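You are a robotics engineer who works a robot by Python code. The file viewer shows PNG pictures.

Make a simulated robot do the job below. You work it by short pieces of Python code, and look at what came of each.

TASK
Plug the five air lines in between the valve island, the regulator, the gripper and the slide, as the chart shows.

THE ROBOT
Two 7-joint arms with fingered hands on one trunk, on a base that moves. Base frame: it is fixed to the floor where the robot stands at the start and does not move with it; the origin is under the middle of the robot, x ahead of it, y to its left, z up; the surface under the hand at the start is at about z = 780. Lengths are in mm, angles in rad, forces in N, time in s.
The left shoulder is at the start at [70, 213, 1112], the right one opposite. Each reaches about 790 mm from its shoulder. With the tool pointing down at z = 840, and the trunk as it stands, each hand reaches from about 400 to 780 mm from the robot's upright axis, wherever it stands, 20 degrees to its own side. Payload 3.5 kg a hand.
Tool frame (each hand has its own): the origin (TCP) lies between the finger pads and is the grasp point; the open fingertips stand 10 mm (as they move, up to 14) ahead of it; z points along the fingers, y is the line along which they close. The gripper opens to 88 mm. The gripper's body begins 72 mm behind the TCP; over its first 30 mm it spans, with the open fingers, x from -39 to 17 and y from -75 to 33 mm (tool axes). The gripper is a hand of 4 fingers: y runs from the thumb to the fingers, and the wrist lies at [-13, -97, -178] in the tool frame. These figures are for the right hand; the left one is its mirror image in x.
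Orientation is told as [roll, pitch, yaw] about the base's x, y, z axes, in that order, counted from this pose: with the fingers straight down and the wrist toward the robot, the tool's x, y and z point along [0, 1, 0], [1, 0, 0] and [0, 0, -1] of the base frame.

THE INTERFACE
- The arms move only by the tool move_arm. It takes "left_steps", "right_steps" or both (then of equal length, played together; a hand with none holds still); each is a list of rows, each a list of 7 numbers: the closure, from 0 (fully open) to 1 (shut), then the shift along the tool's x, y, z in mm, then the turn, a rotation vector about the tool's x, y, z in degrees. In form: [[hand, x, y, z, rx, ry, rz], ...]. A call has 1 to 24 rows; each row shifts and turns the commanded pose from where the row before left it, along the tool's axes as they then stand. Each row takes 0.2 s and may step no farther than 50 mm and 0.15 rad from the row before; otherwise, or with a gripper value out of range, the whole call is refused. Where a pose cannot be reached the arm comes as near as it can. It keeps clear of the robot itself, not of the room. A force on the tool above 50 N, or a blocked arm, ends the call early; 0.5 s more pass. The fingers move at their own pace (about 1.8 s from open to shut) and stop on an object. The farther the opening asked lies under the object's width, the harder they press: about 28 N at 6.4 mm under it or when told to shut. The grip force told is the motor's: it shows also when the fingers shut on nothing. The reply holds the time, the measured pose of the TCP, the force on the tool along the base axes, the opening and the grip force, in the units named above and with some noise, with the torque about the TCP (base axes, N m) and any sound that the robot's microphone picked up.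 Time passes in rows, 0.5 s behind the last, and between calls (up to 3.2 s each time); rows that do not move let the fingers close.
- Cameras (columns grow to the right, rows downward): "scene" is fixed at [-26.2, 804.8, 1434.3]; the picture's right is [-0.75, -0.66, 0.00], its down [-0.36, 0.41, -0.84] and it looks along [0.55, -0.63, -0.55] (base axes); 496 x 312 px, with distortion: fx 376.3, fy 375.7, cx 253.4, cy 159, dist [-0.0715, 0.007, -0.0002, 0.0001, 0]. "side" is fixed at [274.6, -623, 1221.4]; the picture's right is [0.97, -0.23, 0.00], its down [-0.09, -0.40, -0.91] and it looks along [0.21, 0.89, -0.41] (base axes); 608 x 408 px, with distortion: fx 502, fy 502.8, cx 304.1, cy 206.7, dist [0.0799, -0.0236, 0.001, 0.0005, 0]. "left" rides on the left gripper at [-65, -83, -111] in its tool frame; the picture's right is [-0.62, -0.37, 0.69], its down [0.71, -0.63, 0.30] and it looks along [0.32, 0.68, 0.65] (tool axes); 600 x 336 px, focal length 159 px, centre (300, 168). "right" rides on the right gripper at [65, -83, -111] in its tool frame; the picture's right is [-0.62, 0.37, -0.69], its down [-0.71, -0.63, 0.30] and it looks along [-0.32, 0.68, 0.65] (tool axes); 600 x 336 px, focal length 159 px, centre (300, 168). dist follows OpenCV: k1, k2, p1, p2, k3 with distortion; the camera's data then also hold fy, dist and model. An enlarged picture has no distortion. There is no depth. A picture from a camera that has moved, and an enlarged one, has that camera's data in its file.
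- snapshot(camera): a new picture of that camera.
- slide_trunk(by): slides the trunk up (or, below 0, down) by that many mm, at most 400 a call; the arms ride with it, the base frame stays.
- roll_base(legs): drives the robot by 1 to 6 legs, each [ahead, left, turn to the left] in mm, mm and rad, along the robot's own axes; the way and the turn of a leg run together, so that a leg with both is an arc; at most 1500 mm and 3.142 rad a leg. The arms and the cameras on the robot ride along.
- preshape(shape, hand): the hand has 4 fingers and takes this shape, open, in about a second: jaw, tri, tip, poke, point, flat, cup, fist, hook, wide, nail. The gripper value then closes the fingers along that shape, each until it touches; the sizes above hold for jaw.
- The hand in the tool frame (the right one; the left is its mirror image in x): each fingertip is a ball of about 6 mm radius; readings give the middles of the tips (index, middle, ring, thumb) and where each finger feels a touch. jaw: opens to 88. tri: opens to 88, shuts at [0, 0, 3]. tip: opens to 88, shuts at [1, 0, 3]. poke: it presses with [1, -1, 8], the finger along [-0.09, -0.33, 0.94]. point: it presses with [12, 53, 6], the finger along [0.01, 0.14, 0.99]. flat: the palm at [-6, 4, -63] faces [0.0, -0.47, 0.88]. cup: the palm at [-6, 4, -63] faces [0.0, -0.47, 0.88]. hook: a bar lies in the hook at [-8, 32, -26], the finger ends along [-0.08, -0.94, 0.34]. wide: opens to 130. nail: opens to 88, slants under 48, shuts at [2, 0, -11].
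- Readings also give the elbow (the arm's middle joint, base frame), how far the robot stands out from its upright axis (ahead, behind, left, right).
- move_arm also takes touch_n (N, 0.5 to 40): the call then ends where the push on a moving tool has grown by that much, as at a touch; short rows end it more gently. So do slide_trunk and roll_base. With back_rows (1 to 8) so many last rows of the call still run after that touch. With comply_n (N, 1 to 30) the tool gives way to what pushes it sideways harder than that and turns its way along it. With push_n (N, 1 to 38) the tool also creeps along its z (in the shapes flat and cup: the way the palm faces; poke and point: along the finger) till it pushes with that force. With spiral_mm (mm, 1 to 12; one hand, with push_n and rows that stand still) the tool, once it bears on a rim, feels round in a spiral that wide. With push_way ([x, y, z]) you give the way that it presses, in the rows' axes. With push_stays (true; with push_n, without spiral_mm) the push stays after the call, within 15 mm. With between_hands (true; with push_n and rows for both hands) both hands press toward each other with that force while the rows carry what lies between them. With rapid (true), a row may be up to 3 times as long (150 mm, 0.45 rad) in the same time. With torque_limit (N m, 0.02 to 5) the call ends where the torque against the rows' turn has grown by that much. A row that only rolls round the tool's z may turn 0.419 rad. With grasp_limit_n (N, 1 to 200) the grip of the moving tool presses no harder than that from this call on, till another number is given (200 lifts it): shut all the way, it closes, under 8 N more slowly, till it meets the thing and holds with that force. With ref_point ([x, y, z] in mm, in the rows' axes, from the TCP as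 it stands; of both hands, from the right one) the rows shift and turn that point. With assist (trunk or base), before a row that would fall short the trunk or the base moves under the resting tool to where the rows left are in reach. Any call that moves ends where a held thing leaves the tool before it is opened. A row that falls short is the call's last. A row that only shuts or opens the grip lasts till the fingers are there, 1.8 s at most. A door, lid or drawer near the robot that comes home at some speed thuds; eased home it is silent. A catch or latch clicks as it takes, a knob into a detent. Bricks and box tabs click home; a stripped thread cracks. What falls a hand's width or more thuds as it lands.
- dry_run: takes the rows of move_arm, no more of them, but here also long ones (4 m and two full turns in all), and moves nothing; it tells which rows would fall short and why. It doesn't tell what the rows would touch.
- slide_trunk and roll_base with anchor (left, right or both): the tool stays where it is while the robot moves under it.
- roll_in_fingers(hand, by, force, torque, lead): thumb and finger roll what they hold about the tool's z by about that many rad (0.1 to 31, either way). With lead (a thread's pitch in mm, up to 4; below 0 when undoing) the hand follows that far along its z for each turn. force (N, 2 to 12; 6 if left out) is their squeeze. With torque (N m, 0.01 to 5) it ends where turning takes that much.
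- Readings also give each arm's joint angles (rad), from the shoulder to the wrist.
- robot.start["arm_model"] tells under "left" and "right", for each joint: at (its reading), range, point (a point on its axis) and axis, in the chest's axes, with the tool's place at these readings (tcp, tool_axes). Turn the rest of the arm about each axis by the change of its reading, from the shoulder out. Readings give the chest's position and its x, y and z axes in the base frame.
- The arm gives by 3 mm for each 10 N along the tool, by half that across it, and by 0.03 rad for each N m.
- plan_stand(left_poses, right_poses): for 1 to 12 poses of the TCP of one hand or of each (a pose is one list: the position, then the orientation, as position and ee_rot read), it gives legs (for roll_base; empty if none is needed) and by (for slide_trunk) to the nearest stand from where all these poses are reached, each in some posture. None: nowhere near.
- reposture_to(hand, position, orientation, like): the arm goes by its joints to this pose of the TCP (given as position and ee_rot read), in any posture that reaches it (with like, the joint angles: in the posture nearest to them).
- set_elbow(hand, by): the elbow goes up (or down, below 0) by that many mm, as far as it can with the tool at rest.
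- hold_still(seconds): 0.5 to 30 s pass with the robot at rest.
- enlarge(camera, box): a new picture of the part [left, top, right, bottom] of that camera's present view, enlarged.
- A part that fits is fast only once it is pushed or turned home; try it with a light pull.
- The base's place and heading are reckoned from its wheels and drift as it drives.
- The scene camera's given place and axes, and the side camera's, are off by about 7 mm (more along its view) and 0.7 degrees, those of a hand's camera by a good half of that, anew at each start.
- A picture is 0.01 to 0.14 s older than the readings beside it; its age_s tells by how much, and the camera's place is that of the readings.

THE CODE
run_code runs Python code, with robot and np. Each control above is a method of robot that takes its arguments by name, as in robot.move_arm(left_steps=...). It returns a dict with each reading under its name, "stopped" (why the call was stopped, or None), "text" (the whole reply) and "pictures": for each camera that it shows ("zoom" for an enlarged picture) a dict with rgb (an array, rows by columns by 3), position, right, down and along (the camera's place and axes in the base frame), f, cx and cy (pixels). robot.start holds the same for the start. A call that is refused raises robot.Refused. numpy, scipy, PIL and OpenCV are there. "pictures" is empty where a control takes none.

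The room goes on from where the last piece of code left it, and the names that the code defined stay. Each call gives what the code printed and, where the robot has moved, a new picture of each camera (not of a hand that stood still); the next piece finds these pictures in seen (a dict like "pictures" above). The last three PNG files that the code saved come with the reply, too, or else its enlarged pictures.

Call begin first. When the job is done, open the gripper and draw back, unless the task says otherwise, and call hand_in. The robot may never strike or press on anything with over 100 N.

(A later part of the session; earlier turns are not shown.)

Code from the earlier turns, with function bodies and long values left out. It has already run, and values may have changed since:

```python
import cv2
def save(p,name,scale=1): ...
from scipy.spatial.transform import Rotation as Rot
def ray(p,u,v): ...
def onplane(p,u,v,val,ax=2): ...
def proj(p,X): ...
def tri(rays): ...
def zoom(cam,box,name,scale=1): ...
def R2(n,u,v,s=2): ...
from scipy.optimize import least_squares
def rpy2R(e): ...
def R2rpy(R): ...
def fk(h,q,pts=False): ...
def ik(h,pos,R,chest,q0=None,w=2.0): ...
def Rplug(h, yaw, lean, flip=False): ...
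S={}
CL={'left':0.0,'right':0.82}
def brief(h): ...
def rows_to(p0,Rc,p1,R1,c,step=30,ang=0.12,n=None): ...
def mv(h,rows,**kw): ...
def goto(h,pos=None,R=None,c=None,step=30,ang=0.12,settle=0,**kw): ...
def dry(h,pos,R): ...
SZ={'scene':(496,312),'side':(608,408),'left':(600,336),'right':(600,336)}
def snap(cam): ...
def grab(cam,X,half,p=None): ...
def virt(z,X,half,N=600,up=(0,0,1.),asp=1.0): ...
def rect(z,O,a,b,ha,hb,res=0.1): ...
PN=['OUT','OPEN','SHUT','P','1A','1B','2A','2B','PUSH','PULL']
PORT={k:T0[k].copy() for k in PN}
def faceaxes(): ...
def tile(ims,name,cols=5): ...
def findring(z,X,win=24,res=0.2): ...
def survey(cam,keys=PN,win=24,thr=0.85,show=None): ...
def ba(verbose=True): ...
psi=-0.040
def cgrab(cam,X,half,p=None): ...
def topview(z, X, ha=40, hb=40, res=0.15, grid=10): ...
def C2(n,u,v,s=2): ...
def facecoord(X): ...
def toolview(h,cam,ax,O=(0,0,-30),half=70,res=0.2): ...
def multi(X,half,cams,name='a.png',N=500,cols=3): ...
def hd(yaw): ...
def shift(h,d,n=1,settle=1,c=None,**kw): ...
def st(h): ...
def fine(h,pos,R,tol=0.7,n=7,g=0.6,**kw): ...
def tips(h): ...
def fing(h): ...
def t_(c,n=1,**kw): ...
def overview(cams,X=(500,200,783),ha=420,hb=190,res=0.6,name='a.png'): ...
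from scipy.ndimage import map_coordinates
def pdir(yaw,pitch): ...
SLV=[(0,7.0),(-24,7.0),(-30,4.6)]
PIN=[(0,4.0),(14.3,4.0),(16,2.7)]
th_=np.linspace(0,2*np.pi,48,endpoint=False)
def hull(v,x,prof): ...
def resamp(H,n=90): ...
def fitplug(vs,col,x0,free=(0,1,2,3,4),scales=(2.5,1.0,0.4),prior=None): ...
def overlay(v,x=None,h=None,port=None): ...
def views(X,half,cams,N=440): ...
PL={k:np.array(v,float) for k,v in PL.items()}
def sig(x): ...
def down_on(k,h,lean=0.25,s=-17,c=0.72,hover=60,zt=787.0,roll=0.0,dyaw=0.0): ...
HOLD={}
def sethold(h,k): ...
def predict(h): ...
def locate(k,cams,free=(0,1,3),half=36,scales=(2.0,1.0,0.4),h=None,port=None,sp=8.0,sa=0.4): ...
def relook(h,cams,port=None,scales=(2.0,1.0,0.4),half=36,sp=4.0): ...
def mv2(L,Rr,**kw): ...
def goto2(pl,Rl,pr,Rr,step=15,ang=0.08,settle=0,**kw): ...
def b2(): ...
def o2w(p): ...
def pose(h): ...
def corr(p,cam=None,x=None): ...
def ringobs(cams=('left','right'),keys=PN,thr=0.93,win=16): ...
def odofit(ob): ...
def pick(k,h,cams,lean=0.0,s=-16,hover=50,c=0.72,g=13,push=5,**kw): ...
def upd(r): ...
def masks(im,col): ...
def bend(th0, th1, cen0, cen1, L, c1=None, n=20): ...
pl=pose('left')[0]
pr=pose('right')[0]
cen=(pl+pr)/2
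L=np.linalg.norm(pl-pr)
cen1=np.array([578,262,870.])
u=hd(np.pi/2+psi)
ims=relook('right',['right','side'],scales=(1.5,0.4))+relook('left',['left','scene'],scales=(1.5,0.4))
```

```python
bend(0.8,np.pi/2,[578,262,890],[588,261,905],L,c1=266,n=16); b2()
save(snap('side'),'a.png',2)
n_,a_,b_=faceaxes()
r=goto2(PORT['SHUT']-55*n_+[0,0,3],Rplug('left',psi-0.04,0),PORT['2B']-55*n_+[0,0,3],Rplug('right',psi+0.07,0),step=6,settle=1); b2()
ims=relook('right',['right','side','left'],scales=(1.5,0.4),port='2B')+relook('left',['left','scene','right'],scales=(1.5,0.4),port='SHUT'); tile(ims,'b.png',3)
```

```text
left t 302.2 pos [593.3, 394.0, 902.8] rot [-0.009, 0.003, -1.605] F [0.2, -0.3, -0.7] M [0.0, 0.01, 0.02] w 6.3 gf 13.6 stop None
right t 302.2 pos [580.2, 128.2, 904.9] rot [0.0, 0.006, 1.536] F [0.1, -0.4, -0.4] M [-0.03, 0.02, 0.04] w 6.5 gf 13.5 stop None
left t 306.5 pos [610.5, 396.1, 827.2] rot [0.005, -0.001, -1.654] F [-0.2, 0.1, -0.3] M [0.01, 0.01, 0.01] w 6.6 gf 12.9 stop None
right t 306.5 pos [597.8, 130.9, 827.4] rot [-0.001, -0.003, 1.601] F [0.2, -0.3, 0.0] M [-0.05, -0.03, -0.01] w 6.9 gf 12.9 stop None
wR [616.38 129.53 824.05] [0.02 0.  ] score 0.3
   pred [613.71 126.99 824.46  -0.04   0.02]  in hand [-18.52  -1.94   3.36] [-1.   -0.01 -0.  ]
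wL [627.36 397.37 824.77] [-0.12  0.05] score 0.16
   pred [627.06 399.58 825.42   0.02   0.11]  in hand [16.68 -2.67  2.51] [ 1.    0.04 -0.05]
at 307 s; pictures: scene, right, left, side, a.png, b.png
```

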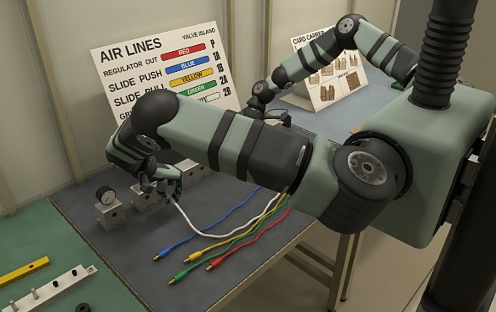

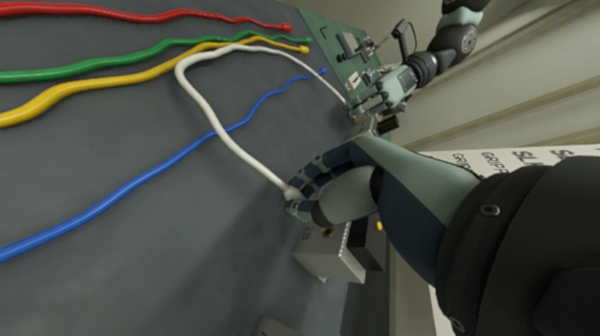

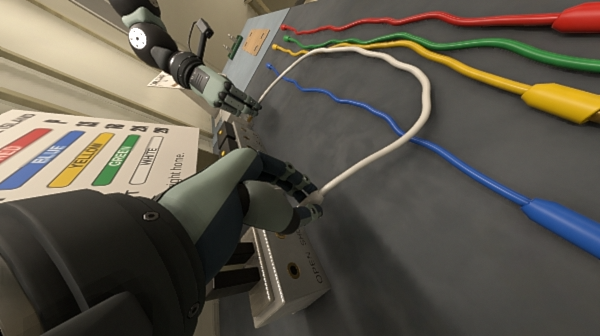

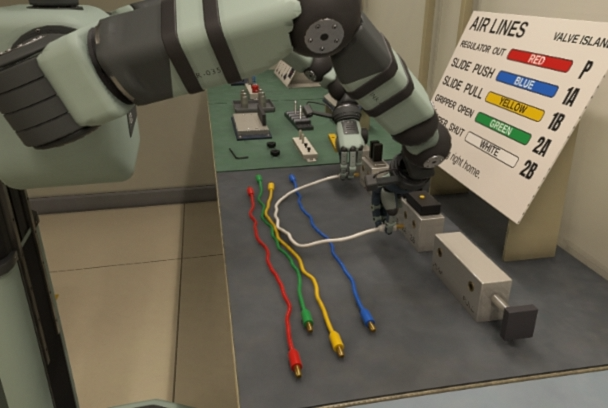

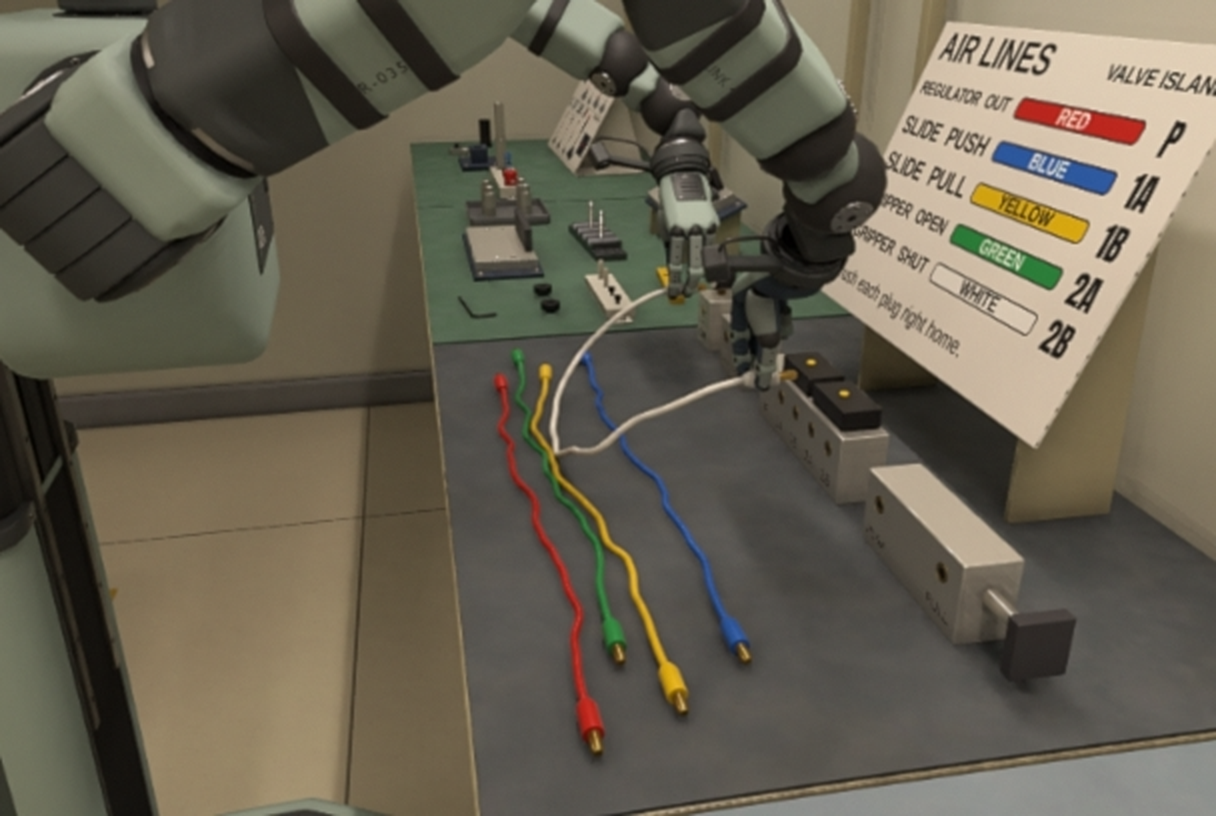

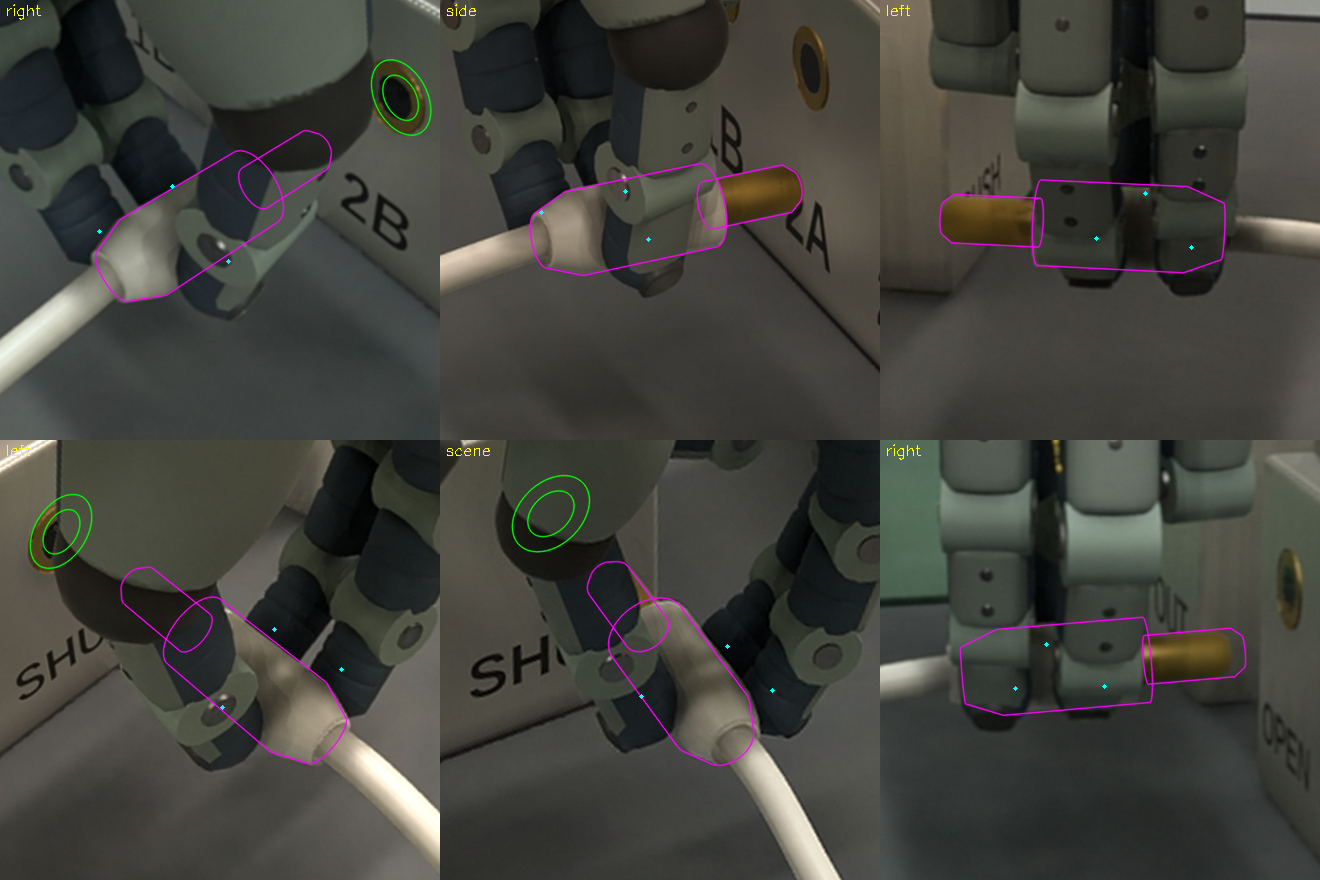

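```python
LOC={c:np.zeros(3) for c in SZ}
_cg=cgrab
def cgrab(cam,X,half,p=None):
    p=p or snap(cam); z=grab(cam,X,half,corr(p,cam))
    if z is None: return None
    z=corr(z); z['position']=z['position']+LOC[cam]; return z
USED=set()
def localcal(cam,port,maxd=170,thr=0.88,nmax=4):
    p=snap(cam); pc=corr(p,cam); W,H=SZ[cam]; E=[];Wt=[];info=[]
    for k in sorted([k for k in PN if k not in USED],key=lambda k:abs(PORT[k][1]-PORT[port][1])):
        dd=abs(PORT[k][1]-PORT[port][1])
        if dd>maxd or len(E)>=nmax: break
        d=PORT[k]-pc['position']
        if d@pc['along']<30 or d[0]/np.linalg.norm(d)<0.18: continue
        u,v=proj(pc,PORT[k])
        if not(4<u<W-4 and 4<v<H-4): continue
        z=grab(cam,PORT[k],15,pc); uv,s,im,Q=findring(z,PORT[k],17)
        if s<thr: continue
        o,dr=ray(corr(z),*uv); L=PORT[k]-o; e=L-(L@dr)*dr; E.append(e); Wt.append(1/(dd+40)**2); info.append((k,round(s,2),np.round(e,1).tolist()))
    LOC[cam]=np.average(E,0,Wt) if E else (np.zeros(3) if cam in('left','right') else LOC[cam])
    print('  loc',cam,LOC[cam],info)
def rel(k,port):
    x=PL[k]; n,a,b=faceaxes(); t=x[:3]+16*pdir(x[3],x[4])-PORT[port]
    print('  %s tip vs %s: depth %.1f left %.1f up %.1f  yaw %.3f pitch %.3f'%(k,port,t@n,-t@a,t[2],x[3]-psi,x[4])); return np.array([t@n,-t@a,t[2],x[3]-psi,x[4]])
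CAMS={'right':['right','side','left'],'left':['left','scene','right']}
def sight(h,port,cams=None,scales=(1.5,0.8,0.35),name='a.png',half=36):
    cams=cams or CAMS[h]
    for c in cams: localcal(c,port)
    ims=relook(h,cams,port=port,scales=scales,half=half); e=rel(HOLD[h][0],port)
    if name: tile(ims,name,3)
    return e
def aim(h,port,depth,dl=0,du=0,rot=True,maxpitch=0.0):
    # pose of the TCP that puts the pin tip on the port's axis at the given depth
    k,o,d=HOLD[h]; p,R=pose(h); n,a,b=faceaxes(); dw=R@d
    if rot:
        dy=psi-np.arctan2(dw[1],dw[0]); R=Rot.from_rotvec([0,0,dy]).as_matrix()@R
        dp=np.clip(np.arcsin(dw[2]),-0.2,maxpitch)
        R=Rot.from_rotvec(-a*dp).as_matrix()@R
    return PORT[port]+depth*n-dl*a+[0,0,du]-R@(o+16*d),R
e=sight('right','2B')
p,R=aim('right','2B',-4); goto('right',p,R,step=4,touch_n=3); fine('right',p,R,tol=0.6); brief('right'); print(p)
e=sight('right','2B',name='b.png')
```

```text
loc right [0. 0. 0.] []
  loc side [ 0. -0.  0.] [('2B', 0.9, [0.0, -0.0, 0.0]), ('2A', 0.9, [0.0, -0.0, 0.0]), ('PUSH', 0.91, [0.0, -0.0, 0.0])]
  loc left [-0.65 -0.7   1.43] [('2B', 0.89, [-0.7, -0.7, 1.4]), ('2A', 0.89, [-0.6, -0.7, 1.4])]
wR [615.89 128.29 824.93] [-0.02  0.02] score 0.3
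   pred [616.38 129.53 824.05   0.02   0.  ]  in hand [-18.    -3.16   2.48] [-1.   -0.05 -0.02]
  wR tip vs 2B: depth -20.5 left -2.0 up -0.3  yaw 0.023 pitch 0.018
right t 311.7 pos [613.5, 132.8, 828.7] rot [0.001, 0.001, 1.577] F [0.0, -0.7, -0.7] M [0.05, 0.02, 0.03] w 6.4 gf 12.8 stop None
[614.44 133.02 827.65]
  loc right [0. 0. 0.] []
  loc side [ 0. -0.  0.] [('PUSH', 0.92, [0.0, -0.0, 0.0])]
  loc left [-0.59 -0.72  1.37] [('2A', 0.88, [-0.6, -0.7, 1.4])]
wR [634.06 129.24 824.53] [-0.05 -0.03] score 0.23
   pred [631.52 129.75 826.21  -0.04   0.02]  in hand [-20.54  -3.68   4.15] [-1.   -0.06  0.03]
  wR tip vs 2B: depth -2.4 left -0.9 up -1.5  yaw -0.013 pitch -0.034
at 312 s; pictures: scene, right, side, a.png, b.png
```

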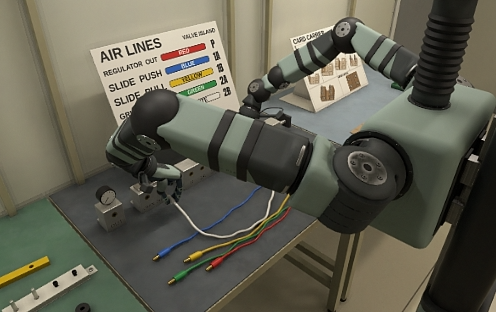

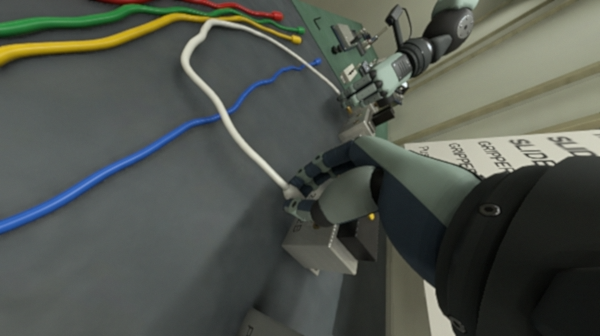

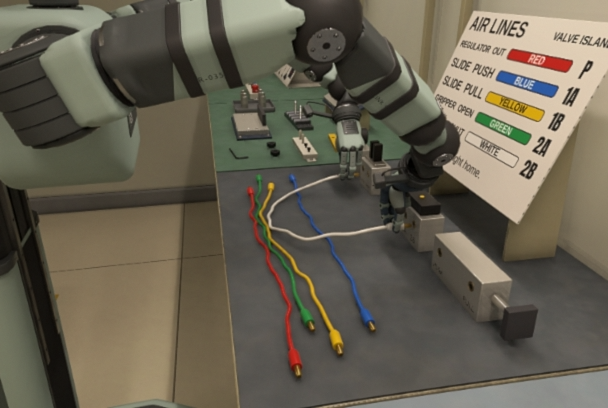

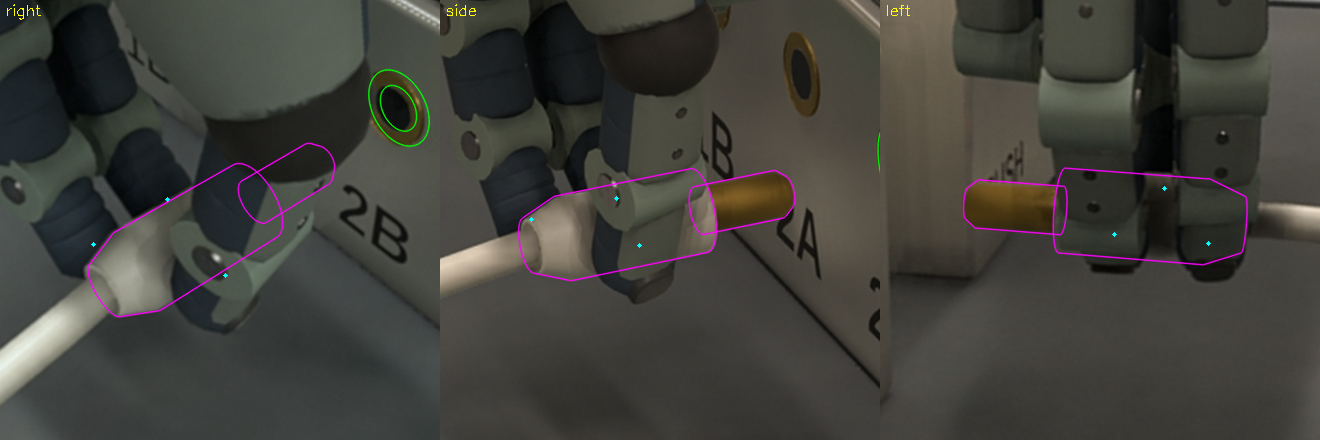

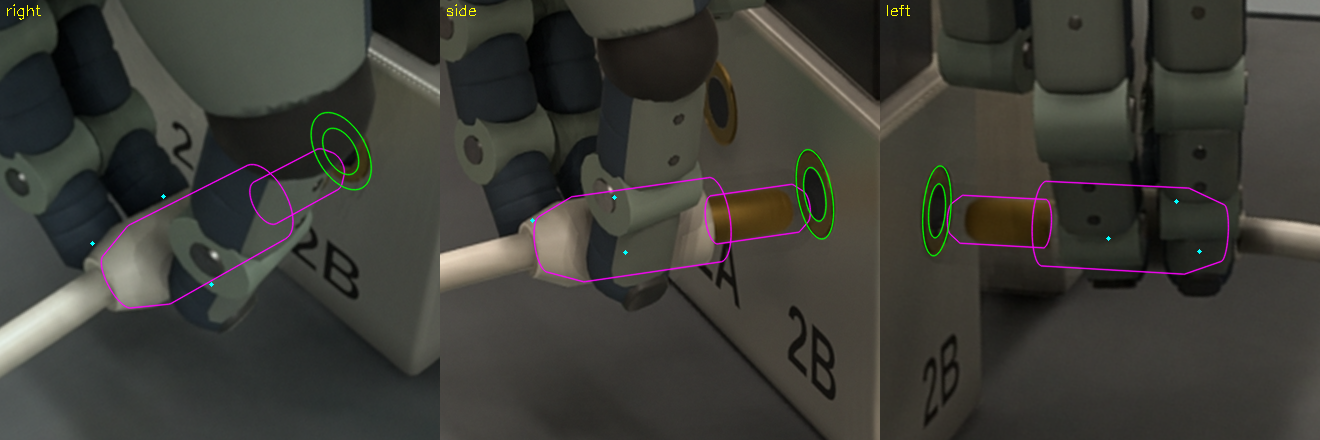

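```python
def hull3(v,x,prof,n=70):
    d=pdir(x[3],x[4]); a=np.cross(d,[0,0,1.]);a/=np.linalg.norm(a); b=np.cross(d,a)
    Lc=np.concatenate([np.c_[np.full(48,s),r*np.cos(th_),r*np.sin(th_)] for s,r in prof]); uv=proj(v,x[:3]+Lc@np.array([d,a,b]))
    idx=cv2.convexHull(uv.astype(np.float32),returnPoints=False)[:,0]; H=uv[idx]; Lh=Lc[idx]
    Hc=np.r_[H,H[:1]]; Lh=np.r_[Lh,Lh[:1]]; T=np.r_[0,np.cumsum(np.linalg.norm(np.diff(Hc,axis=0),axis=1))]; t=np.linspace(0,T[-1],n,endpoint=False)
    p,nr=resamp(H,n); return p,nr,np.array([np.interp(t,T,Lh[:,i]) for i in range(3)]).T,H
def toW(x,Lc):
    d=pdir(x[3],x[4]); a=np.cross(d,[0,0,1.]);a/=np.linalg.norm(a); b=np.cross(d,a); return x[:3]+Lc@np.array([d,a,b])
def feat(im,col):
    f=cv2.GaussianBlur(im.astype(np.float32),(0,0),1.2); R,G_,B=f[...,0],f[...,1],f[...,2]; T=R+G_+B+20
    br=np.clip(((R-B)/T-0.06)/0.25,0,1)*sig((G_/(R+5)-0.5)*25)
    m={'r':np.clip(((R-G_)/T-0.05)/0.4,0,1),'g':np.clip((2*G_-R-B)/T/0.45-0.15,0,1),'b':np.clip(((B-R)/T-0.08)/0.3,0,1)*np.clip(B/90,0,1),'y':br,
       'w':np.clip((np.minimum(np.minimum(R,G_),B)-40)/110,0,1)}[col]
    return m,br
def icp(vs,col,x0,wins=(2.5,1.8,1.2,0.8,0.8),free=(0,1,2,3,4),sp=3.0,sa=0.12):
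    x=np.array(x0,float); free=list(free); fs=[feat(v['rgb'],col) for v in vs]
    gr=[[(cv2.Sobel(m,cv2.CV_32F,1,0)/8,cv2.Sobel(m,cv2.CV_32F,0,1)/8) for m in f] for f in fs]
    for w in wins:
        D=[]
        for iv,v in enumerate(vs):
            k=np.linalg.norm(x[:3]-v['position'])/v['f']; behind=(x[:3]-v['position'])@pdir(x[3],x[4])>0
            hs=hull3(v,x,SLV,90); hp=hull3(v,x,PIN,60)
            for j,(p,nr,Lc,H) in enumerate((hs,hp)):
                oth=(hp if j==0 else hs)[3].astype(np.float32)
                ins=np.array([cv2.pointPolygonTest(oth,(float(a),float(b)),True)>-0.6/k for a,b in p])
                ok=~ins&~((Lc[:,0]<-29.5)&(np.abs(nr@((proj(v,x[:3])-proj(v,x[:3]-10*pdir(x[3],x[4])))/np.linalg.norm(proj(v,x[:3])-proj(v,x[:3]-10*pdir(x[3],x[4])))))>0.8))
                t=np.arange(-w,w+1e-6,0.08)/k; Q=p[:,None,:]+t[None,:,None]*nr[:,None,:]-.5
                gx=map_coordinates(gr[iv][j][0],[Q[...,1],Q[...,0]],order=1); gy=map_coordinates(gr[iv][j][1],[Q[...,1],Q[...,0]],order=1)
                gn=-(gx*nr[:,:1]+gy*nr[:,1:]); gn=gn*(gn>0.9*np.hypot(gx,gy))/k
                i=(gn*np.exp(-(t*k/w)**2*0.7)).argmax(1); s=gn[np.arange(len(p)),i]; ok&=(s>0.18)&(i>0)&(i<len(t)-1)
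                D.append((v,Lc[ok],(p+t[i][:,None]*nr)[ok],nr[ok],np.sqrt(np.clip(s[ok]/0.5,0,1)),k))
        c0=x0[:3]-15*pdir(x0[3],x0[4])
        def f(y):
            xx=x.copy(); xx[free]=y
            return np.concatenate([((proj(v,toW(xx,Lc))-q)*nr).sum(1)*k*wt/0.25 for v,Lc,q,nr,wt,k in D if len(q)]+[(xx[:3]-15*pdir(xx[3],xx[4])-c0)/sp*2,(xx[3:]-x0[3:])/sa*2])
        s=least_squares(f,x[free],loss='cauchy',f_scale=max(1,w),x_scale=np.array([1,1,1,.05,.05])[free]); x[free]=s.x
    return x,D,np.sqrt(np.mean(s.fun**2))*0.25
def show(vs,x,D,h,port):
    ims=[]
    for v in vs:
        im=overlay(v,x,None,port)
        for vv,Lc,q,nr,wt,k in D:
            if vv is v:
                for a in q: cv2.circle(im,(int(a[0]),int(a[1])),1,(0,255,255),-1)
        ims.append(im)
    return ims
def relook(h,cams,port=None,scales=None,half=34,sp=3.0,wins=(3.0,2.5,1.8,1.2,0.8,0.8)):
    global VS
    k=HOLD[h][0]; x0=predict(h).copy(); VS=views(x0[:3]-5*pdir(x0[3],x0[4]),half,cams,N=500)
    x,D,rms=icp(VS,k[0],x0,wins=wins,sp=sp); PL[k]=x; sethold(h,k)
    print(k,x[:3],np.round(x[3:],3),'rms %.2f'%rms,[len(d[2]) for d in D],'moved',x[:3]-x0[:3],' in hand',HOLD[h][1],HOLD[h][2]); return show(VS,x,D,h,port)
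HOLD['right']=('wR',np.array([-18,-3.16,2.48]),np.array([-0.9985,-0.05,-0.02]))
e=sight('right','2B',name='b.png')
```

```text
loc right [0. 0. 0.] []
  loc side [ 0. -0.  0.] [('PUSH', 0.92, [0.0, -0.0, 0.0])]
  loc left [-0.59 -0.72  1.37] [('2A', 0.88, [-0.6, -0.7, 1.4])]
wR [630.97 130.15 824.  ] [-0.14  0.02] rms 0.30 [34, 0, 39, 42, 0, 41] moved [-0.54  0.4  -2.2 ]  in hand [-17.46  -2.76   4.68] [-0.99 -0.15 -0.02]
  wR tip vs 2B: depth -5.6 left -1.6 up -1.1  yaw -0.103 pitch 0.023
at 312 s; pictures: b.png
```

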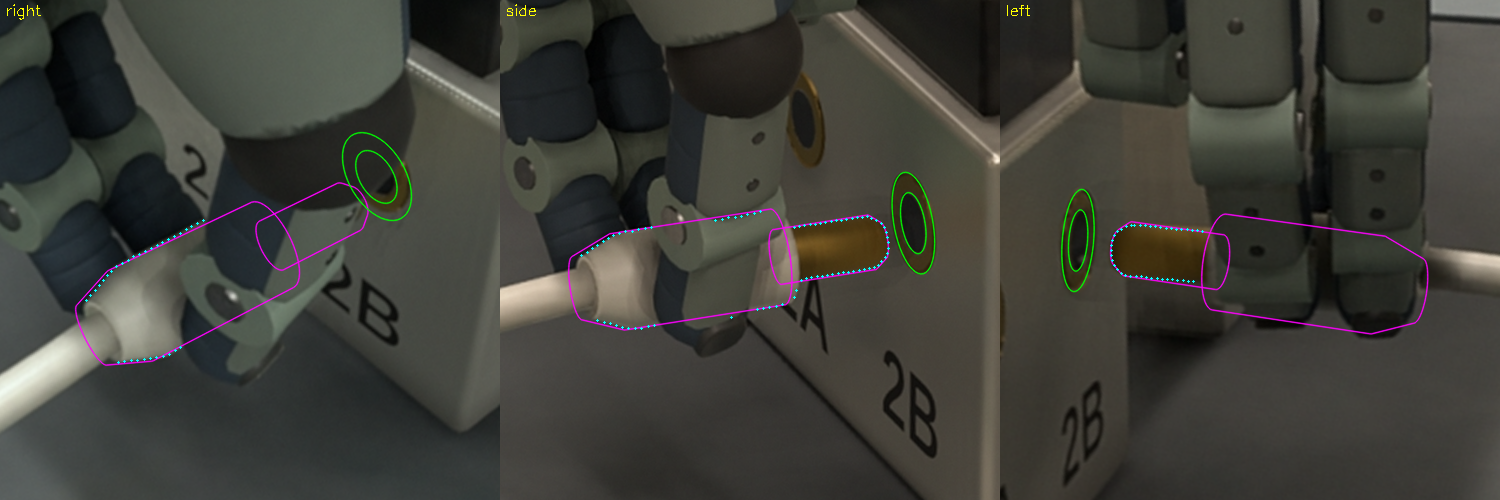

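```python
def est(h,port):
    predict(h); return rel(HOLD[h][0],port)
def adv(h,port,depth,touch=4,step=1.5,lat=True):
    n,a,b=faceaxes(); k=HOLD[h][0]; predict(h); x=PL[k]; t=x[:3]+16*pdir(x[3],x[4])-PORT[port]
    d=(depth-t@n)*n
    if lat: d=d-0.7*(t-(t@n)*n)
    r=shift(h,d,n=max(1,int(np.ceil(np.linalg.norm(d)/step))),settle=0,touch_n=touch); brief(h); return est(h,port)
p,R=aim('right','2B',-3,rot=False); fine('right',p,R,tol=0.5); brief('right'); est('right','2B')
adv('right','2B',5,touch=4)
e=sight('right','2B',name='b.png')
```

```text
right t 312.9 pos [616.0, 133.9, 830.1] rot [0.001, 0.001, 1.577] F [1.4, -0.6, -0.4] M [-0.03, 0.0, 0.01] w 6.4 gf 12.5 stop None
  wR tip vs 2B: depth -3.1 left -0.4 up 0.3  yaw -0.103 pitch 0.023
right t 314.5 pos [623.6, 133.3, 828.3] rot [0.002, 0.001, 1.577] F [-1.3, -0.4, -0.8] M [0.0, 0.02, 0.03] w 5.9 gf 13.5 stop None
  wR tip vs 2B: depth 4.5 left -0.7 up -1.5  yaw -0.103 pitch 0.022
  loc right [0. 0. 0.] []
  loc side [ 0. -0.  0.] [('PUSH', 0.92, [0.0, -0.0, 0.0])]
  loc left [-0.71 -0.81  1.49] [('2A', 0.88, [-0.7, -0.8, 1.5])]
wR [640.66 130.24 825.67] [-0.1 -0. ] rms 0.17 [34, 2, 45, 29, 2, 25] moved [-0.41 -0.41  2.08]  in hand [-17.05  -3.16   2.6 ] [-0.99 -0.11 -0.  ]
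  wR tip vs 2B: depth 4.2 left -0.4 up 0.2  yaw -0.061 pitch -0.000
at 314 s; pictures: scene, right, side, b.png
```

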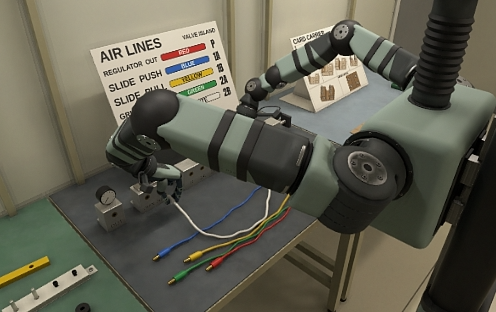

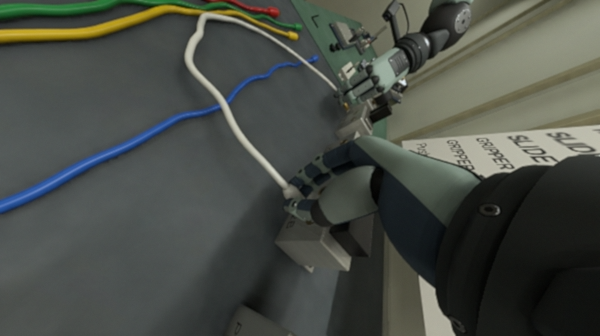

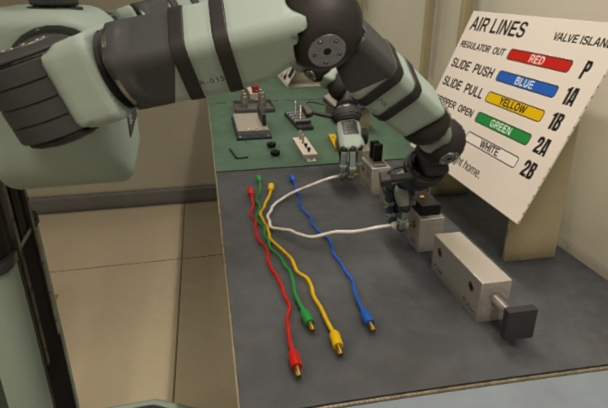

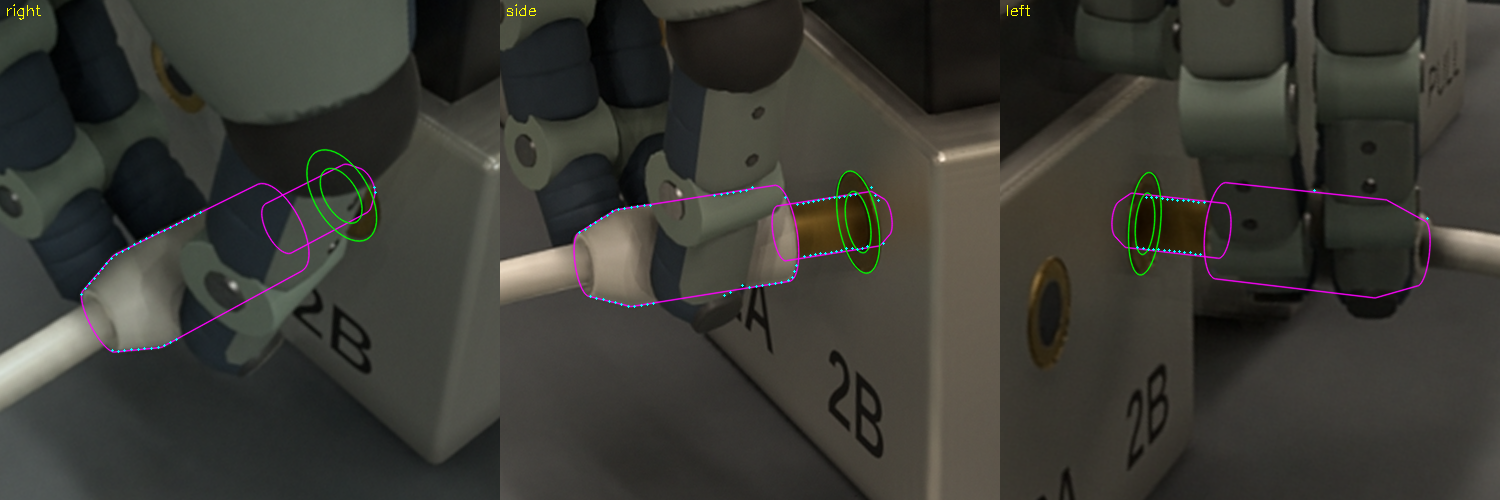

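```python
def raw(h,port,cams=None,half=45,name='a.png',off=(-10,0,10),N=500):
    return multi(PORT[port]+np.array(off),half,cams or CAMS[h],name,N)
adv('right','2B',9,touch=5,step=1.0,lat=False); upd(robot.hold_still(seconds=1)); print(S['right_mean force']); fing('right')
V=raw('right','2B')
```

```text
right t 315.7 pos [626.3, 134.8, 828.9] rot [0.004, -0.001, 1.577] F [-4.4, 0.7, -0.4] M [0.01, 0.02, 0.05] w 5.7 gf 12.3 stop None
  wR tip vs 2B: depth 6.8 left 1.2 up 0.7  yaw -0.061 pitch -0.002
[-5.13, 1.0, -0.31]
  tips [[7.4, 8.3, 4.7], [-7.5, 7.4, 2.2], [-21.4, -4.0, -55.4], [0.4, -13.3, 2.7]] touch [[8.0, 4.6, 3.2], [-5.9, 4.1, 3.6], None, [1.7, -9.4, 3.3]]
at 317 s; pictures: scene, right, side, a.png
```

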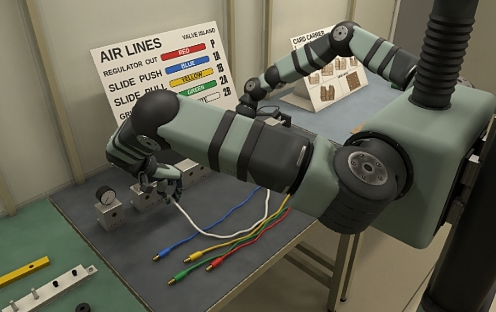

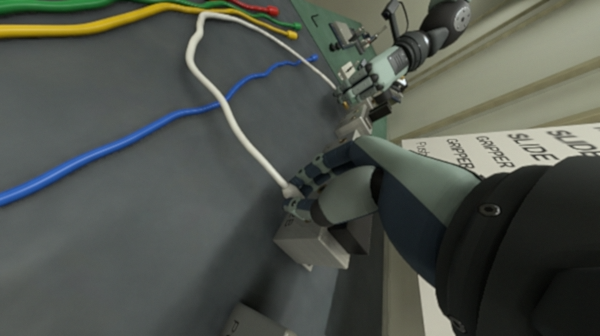

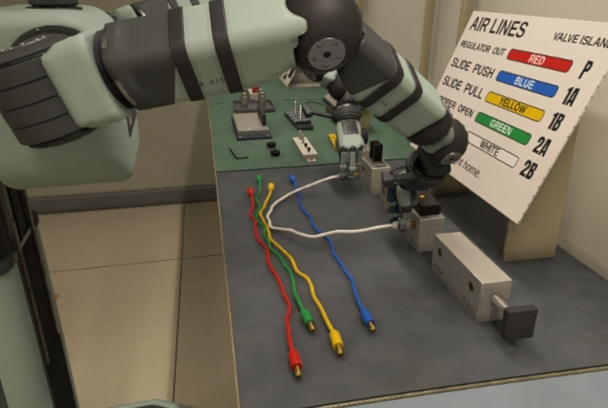

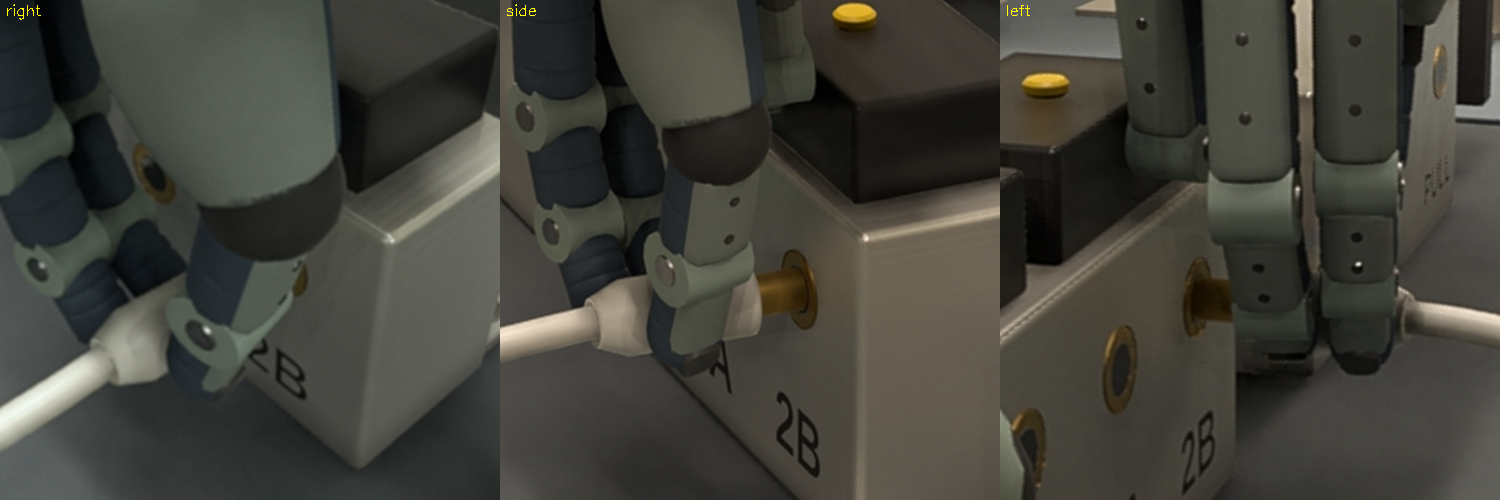

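```python
def pushstep(h,port,d=1.5,lat=(0,0)):
    n,a,b=faceaxes(); r=shift(h,d*n-lat[0]*a+[0,0,lat[1]],n=1,settle=3); 
    print('F',S.get(h+'_mean force'),'M',S[h+'_moment'],'pos',S[h+'_position'],'gf',S[h+'_grasp_force'],'w',S[h+'_grip_width']); fing(h); e=est(h,port); return r,e
for i in range(3):
    r,e=pushstep('right','2B')
    if r['stopped'] or S['right_mean force'][0]<-12 or (S.get('right_touch') and S['right_touch'][2]): break
print(r['text'][-300:])
e=sight('right','2B',name='b.png'); V=raw('right','2B')
```

```text
F [-5.36, 0.13, 0.29] M [0.02, -0.08, 0.01] pos [628.5, 133.7, 828.3] gf 13.0 w 5.7
  tips [[6.7, 8.6, 3.6], [-7.5, 7.4, 2.2], [-21.4, -4.0, -55.4], [-0.8, -12.4, 3.0]] touch [[6.5, 4.9, 3.7], [-5.6, 4.1, 4.0], [-29.9, 15.1, -34.3], [0.4, -8.7, 2.8]]
  wR tip vs 2B: depth 9.0 left 0.2 up 0.2  yaw -0.060 pitch -0.001
ow a turn about the tool's z of: [2.793, -0.698]
trunk travel left (down, up): [-674.0, 166.0]
robot x, y, heading: [62.4, 195.8, 0.004]
stands out: [620.0, 265.0, 409.0, 334.0]
chest position: [68.7, 196.1, 1111.0]
chest axes: [[1.0, -0.0003, -0.0032], [0.0003, 1.0, -0.0006], [0.0032, 0.0006, 1.0]]
  loc right [0. 0. 0.] []
  loc side [ 0. -0.  0.] [('PUSH', 0.92, [0.0, -0.0, 0.0])]
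  loc left [-0.57 -0.78  1.54] [('2A', 0.88, [-0.6, -0.8, 1.5])]
wR [644.65 130.38 825.42] [-0.11  0.01] rms 0.19 [33, 0, 44, 16, 1, 15] moved [-0.91 -0.28 -0.22]  in hand [-16.13  -3.44   2.83] [-0.99 -0.12 -0.02]
  wR tip vs 2B: depth 8.1 left -0.3 up 0.2  yaw -0.072 pitch 0.014
at 318 s; pictures: scene, side, b.png, a.png
```

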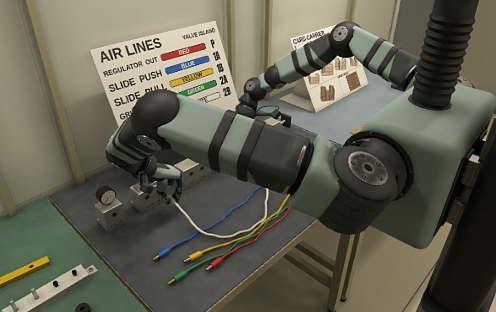

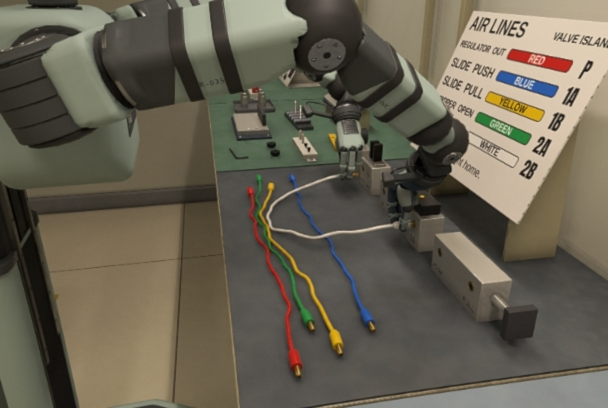

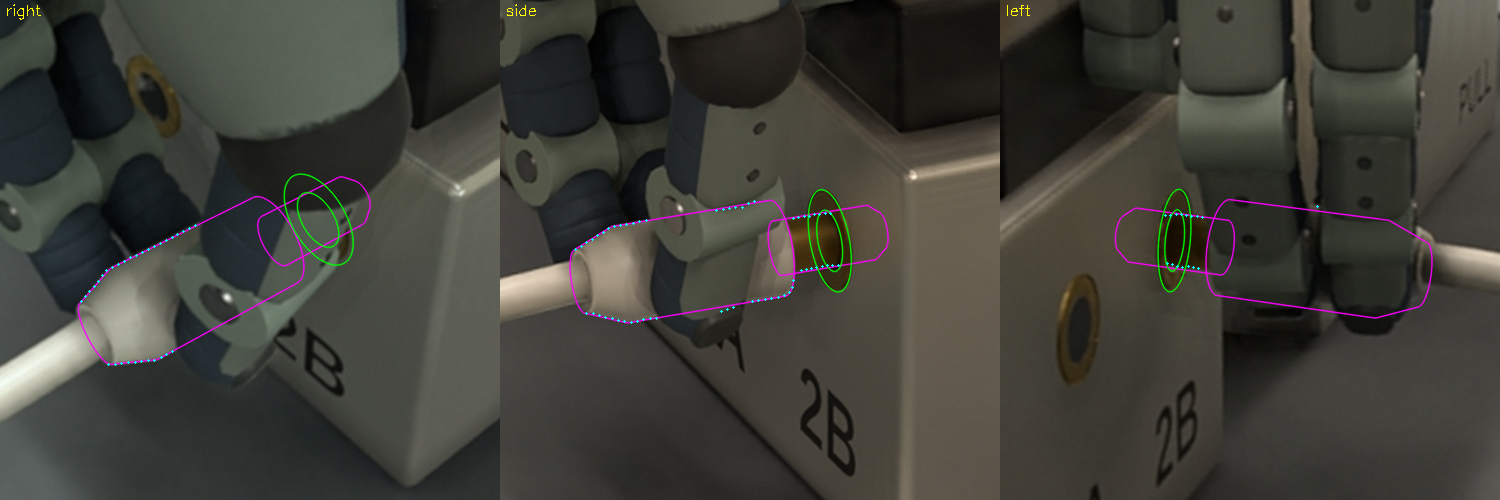

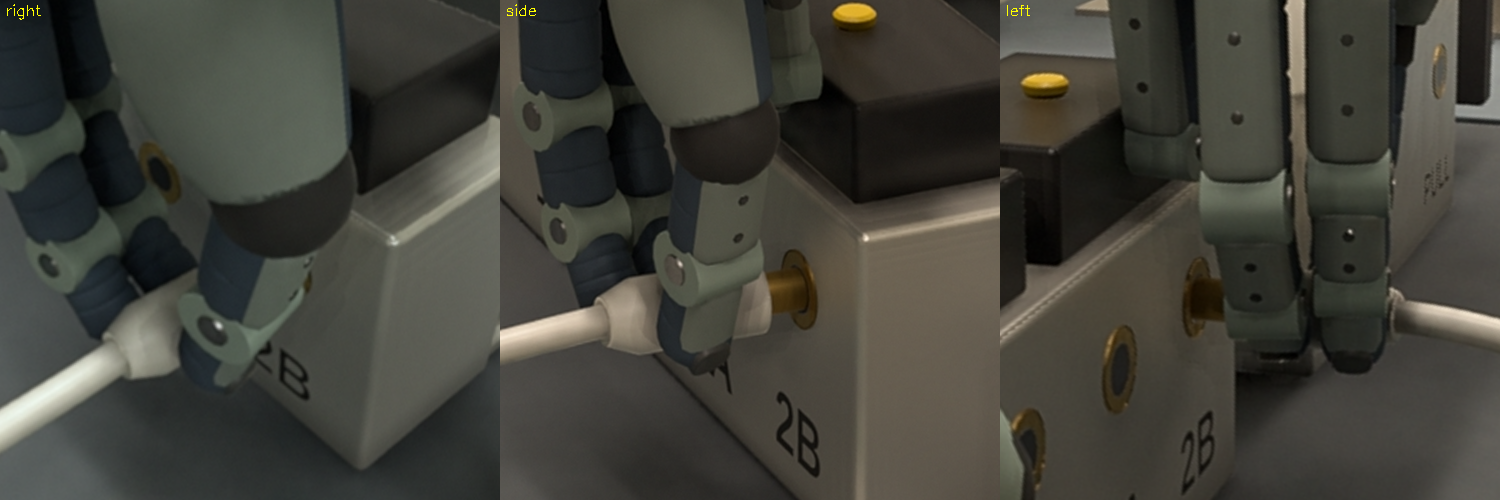

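```python
def onaxis(h,port,depth,s,lean,dz=-2.0,dy=-2.0):
    # TCP pose for gripping a plug that sits in the port at the given pin depth
    n,a,b=faceaxes(); R=Rplug(h,psi,lean); G=PORT[port]+(depth-16+s)*n+[0,0,dz]
    return G-R@np.array([0,dy,3.0]),R
shift('right',-1.2*n_,settle=1); brief('right')
mv('right',[[0.76,0,0,0,0,0,0]]*5); brief('right'); fing('right')
V=raw('right','2B',name='a.png')
p,R=onaxis('right','2B',8,-17.5,0.35,dz=-1.5,dy=-1.0); print(p)
goto('right',p,R,step=3,ang=0.05,touch_n=3); fine('right',p,R,n=4); brief('right'); fing('right')
V=raw('right','2B',name='b.png')
```

```text
right t 318.1 pos [628.2, 133.7, 828.8] rot [0.0, 0.0, 1.575] F [-4.0, -0.6, -0.7] M [-0.01, -0.01, 0.0] w 5.6 gf 13.4 stop None
right t 320.6 pos [629.6, 134.6, 829.4] rot [-0.002, -0.002, 1.575] F [-2.5, 0.0, 0.9] M [0.04, -0.05, 0.02] w 20.1 gf 0.1 stop None
  tips [[7.0, 16.7, 4.2], [-6.3, 16.8, 5.0], [-21.0, -6.0, -43.6], [0.5, -16.5, 3.4]] touch [None, None, [-31.6, 21.9, -33.3], None]
[625.97 131.26 826.78]
right t 324.1 pos [626.3, 131.2, 826.7] rot [-0.353, -0.003, 1.534] F [0.3, -0.6, 0.0] M [0.01, 0.01, 0.0] w 20.1 gf 0.0 stop None
  tips [[7.0, 16.7, 4.2], [-6.3, 16.8, 5.0], [-20.7, -6.0, -46.7], [0.5, -16.5, 3.4]] touch None
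at 324 s; pictures: scene, right, side, a.png, b.png
```

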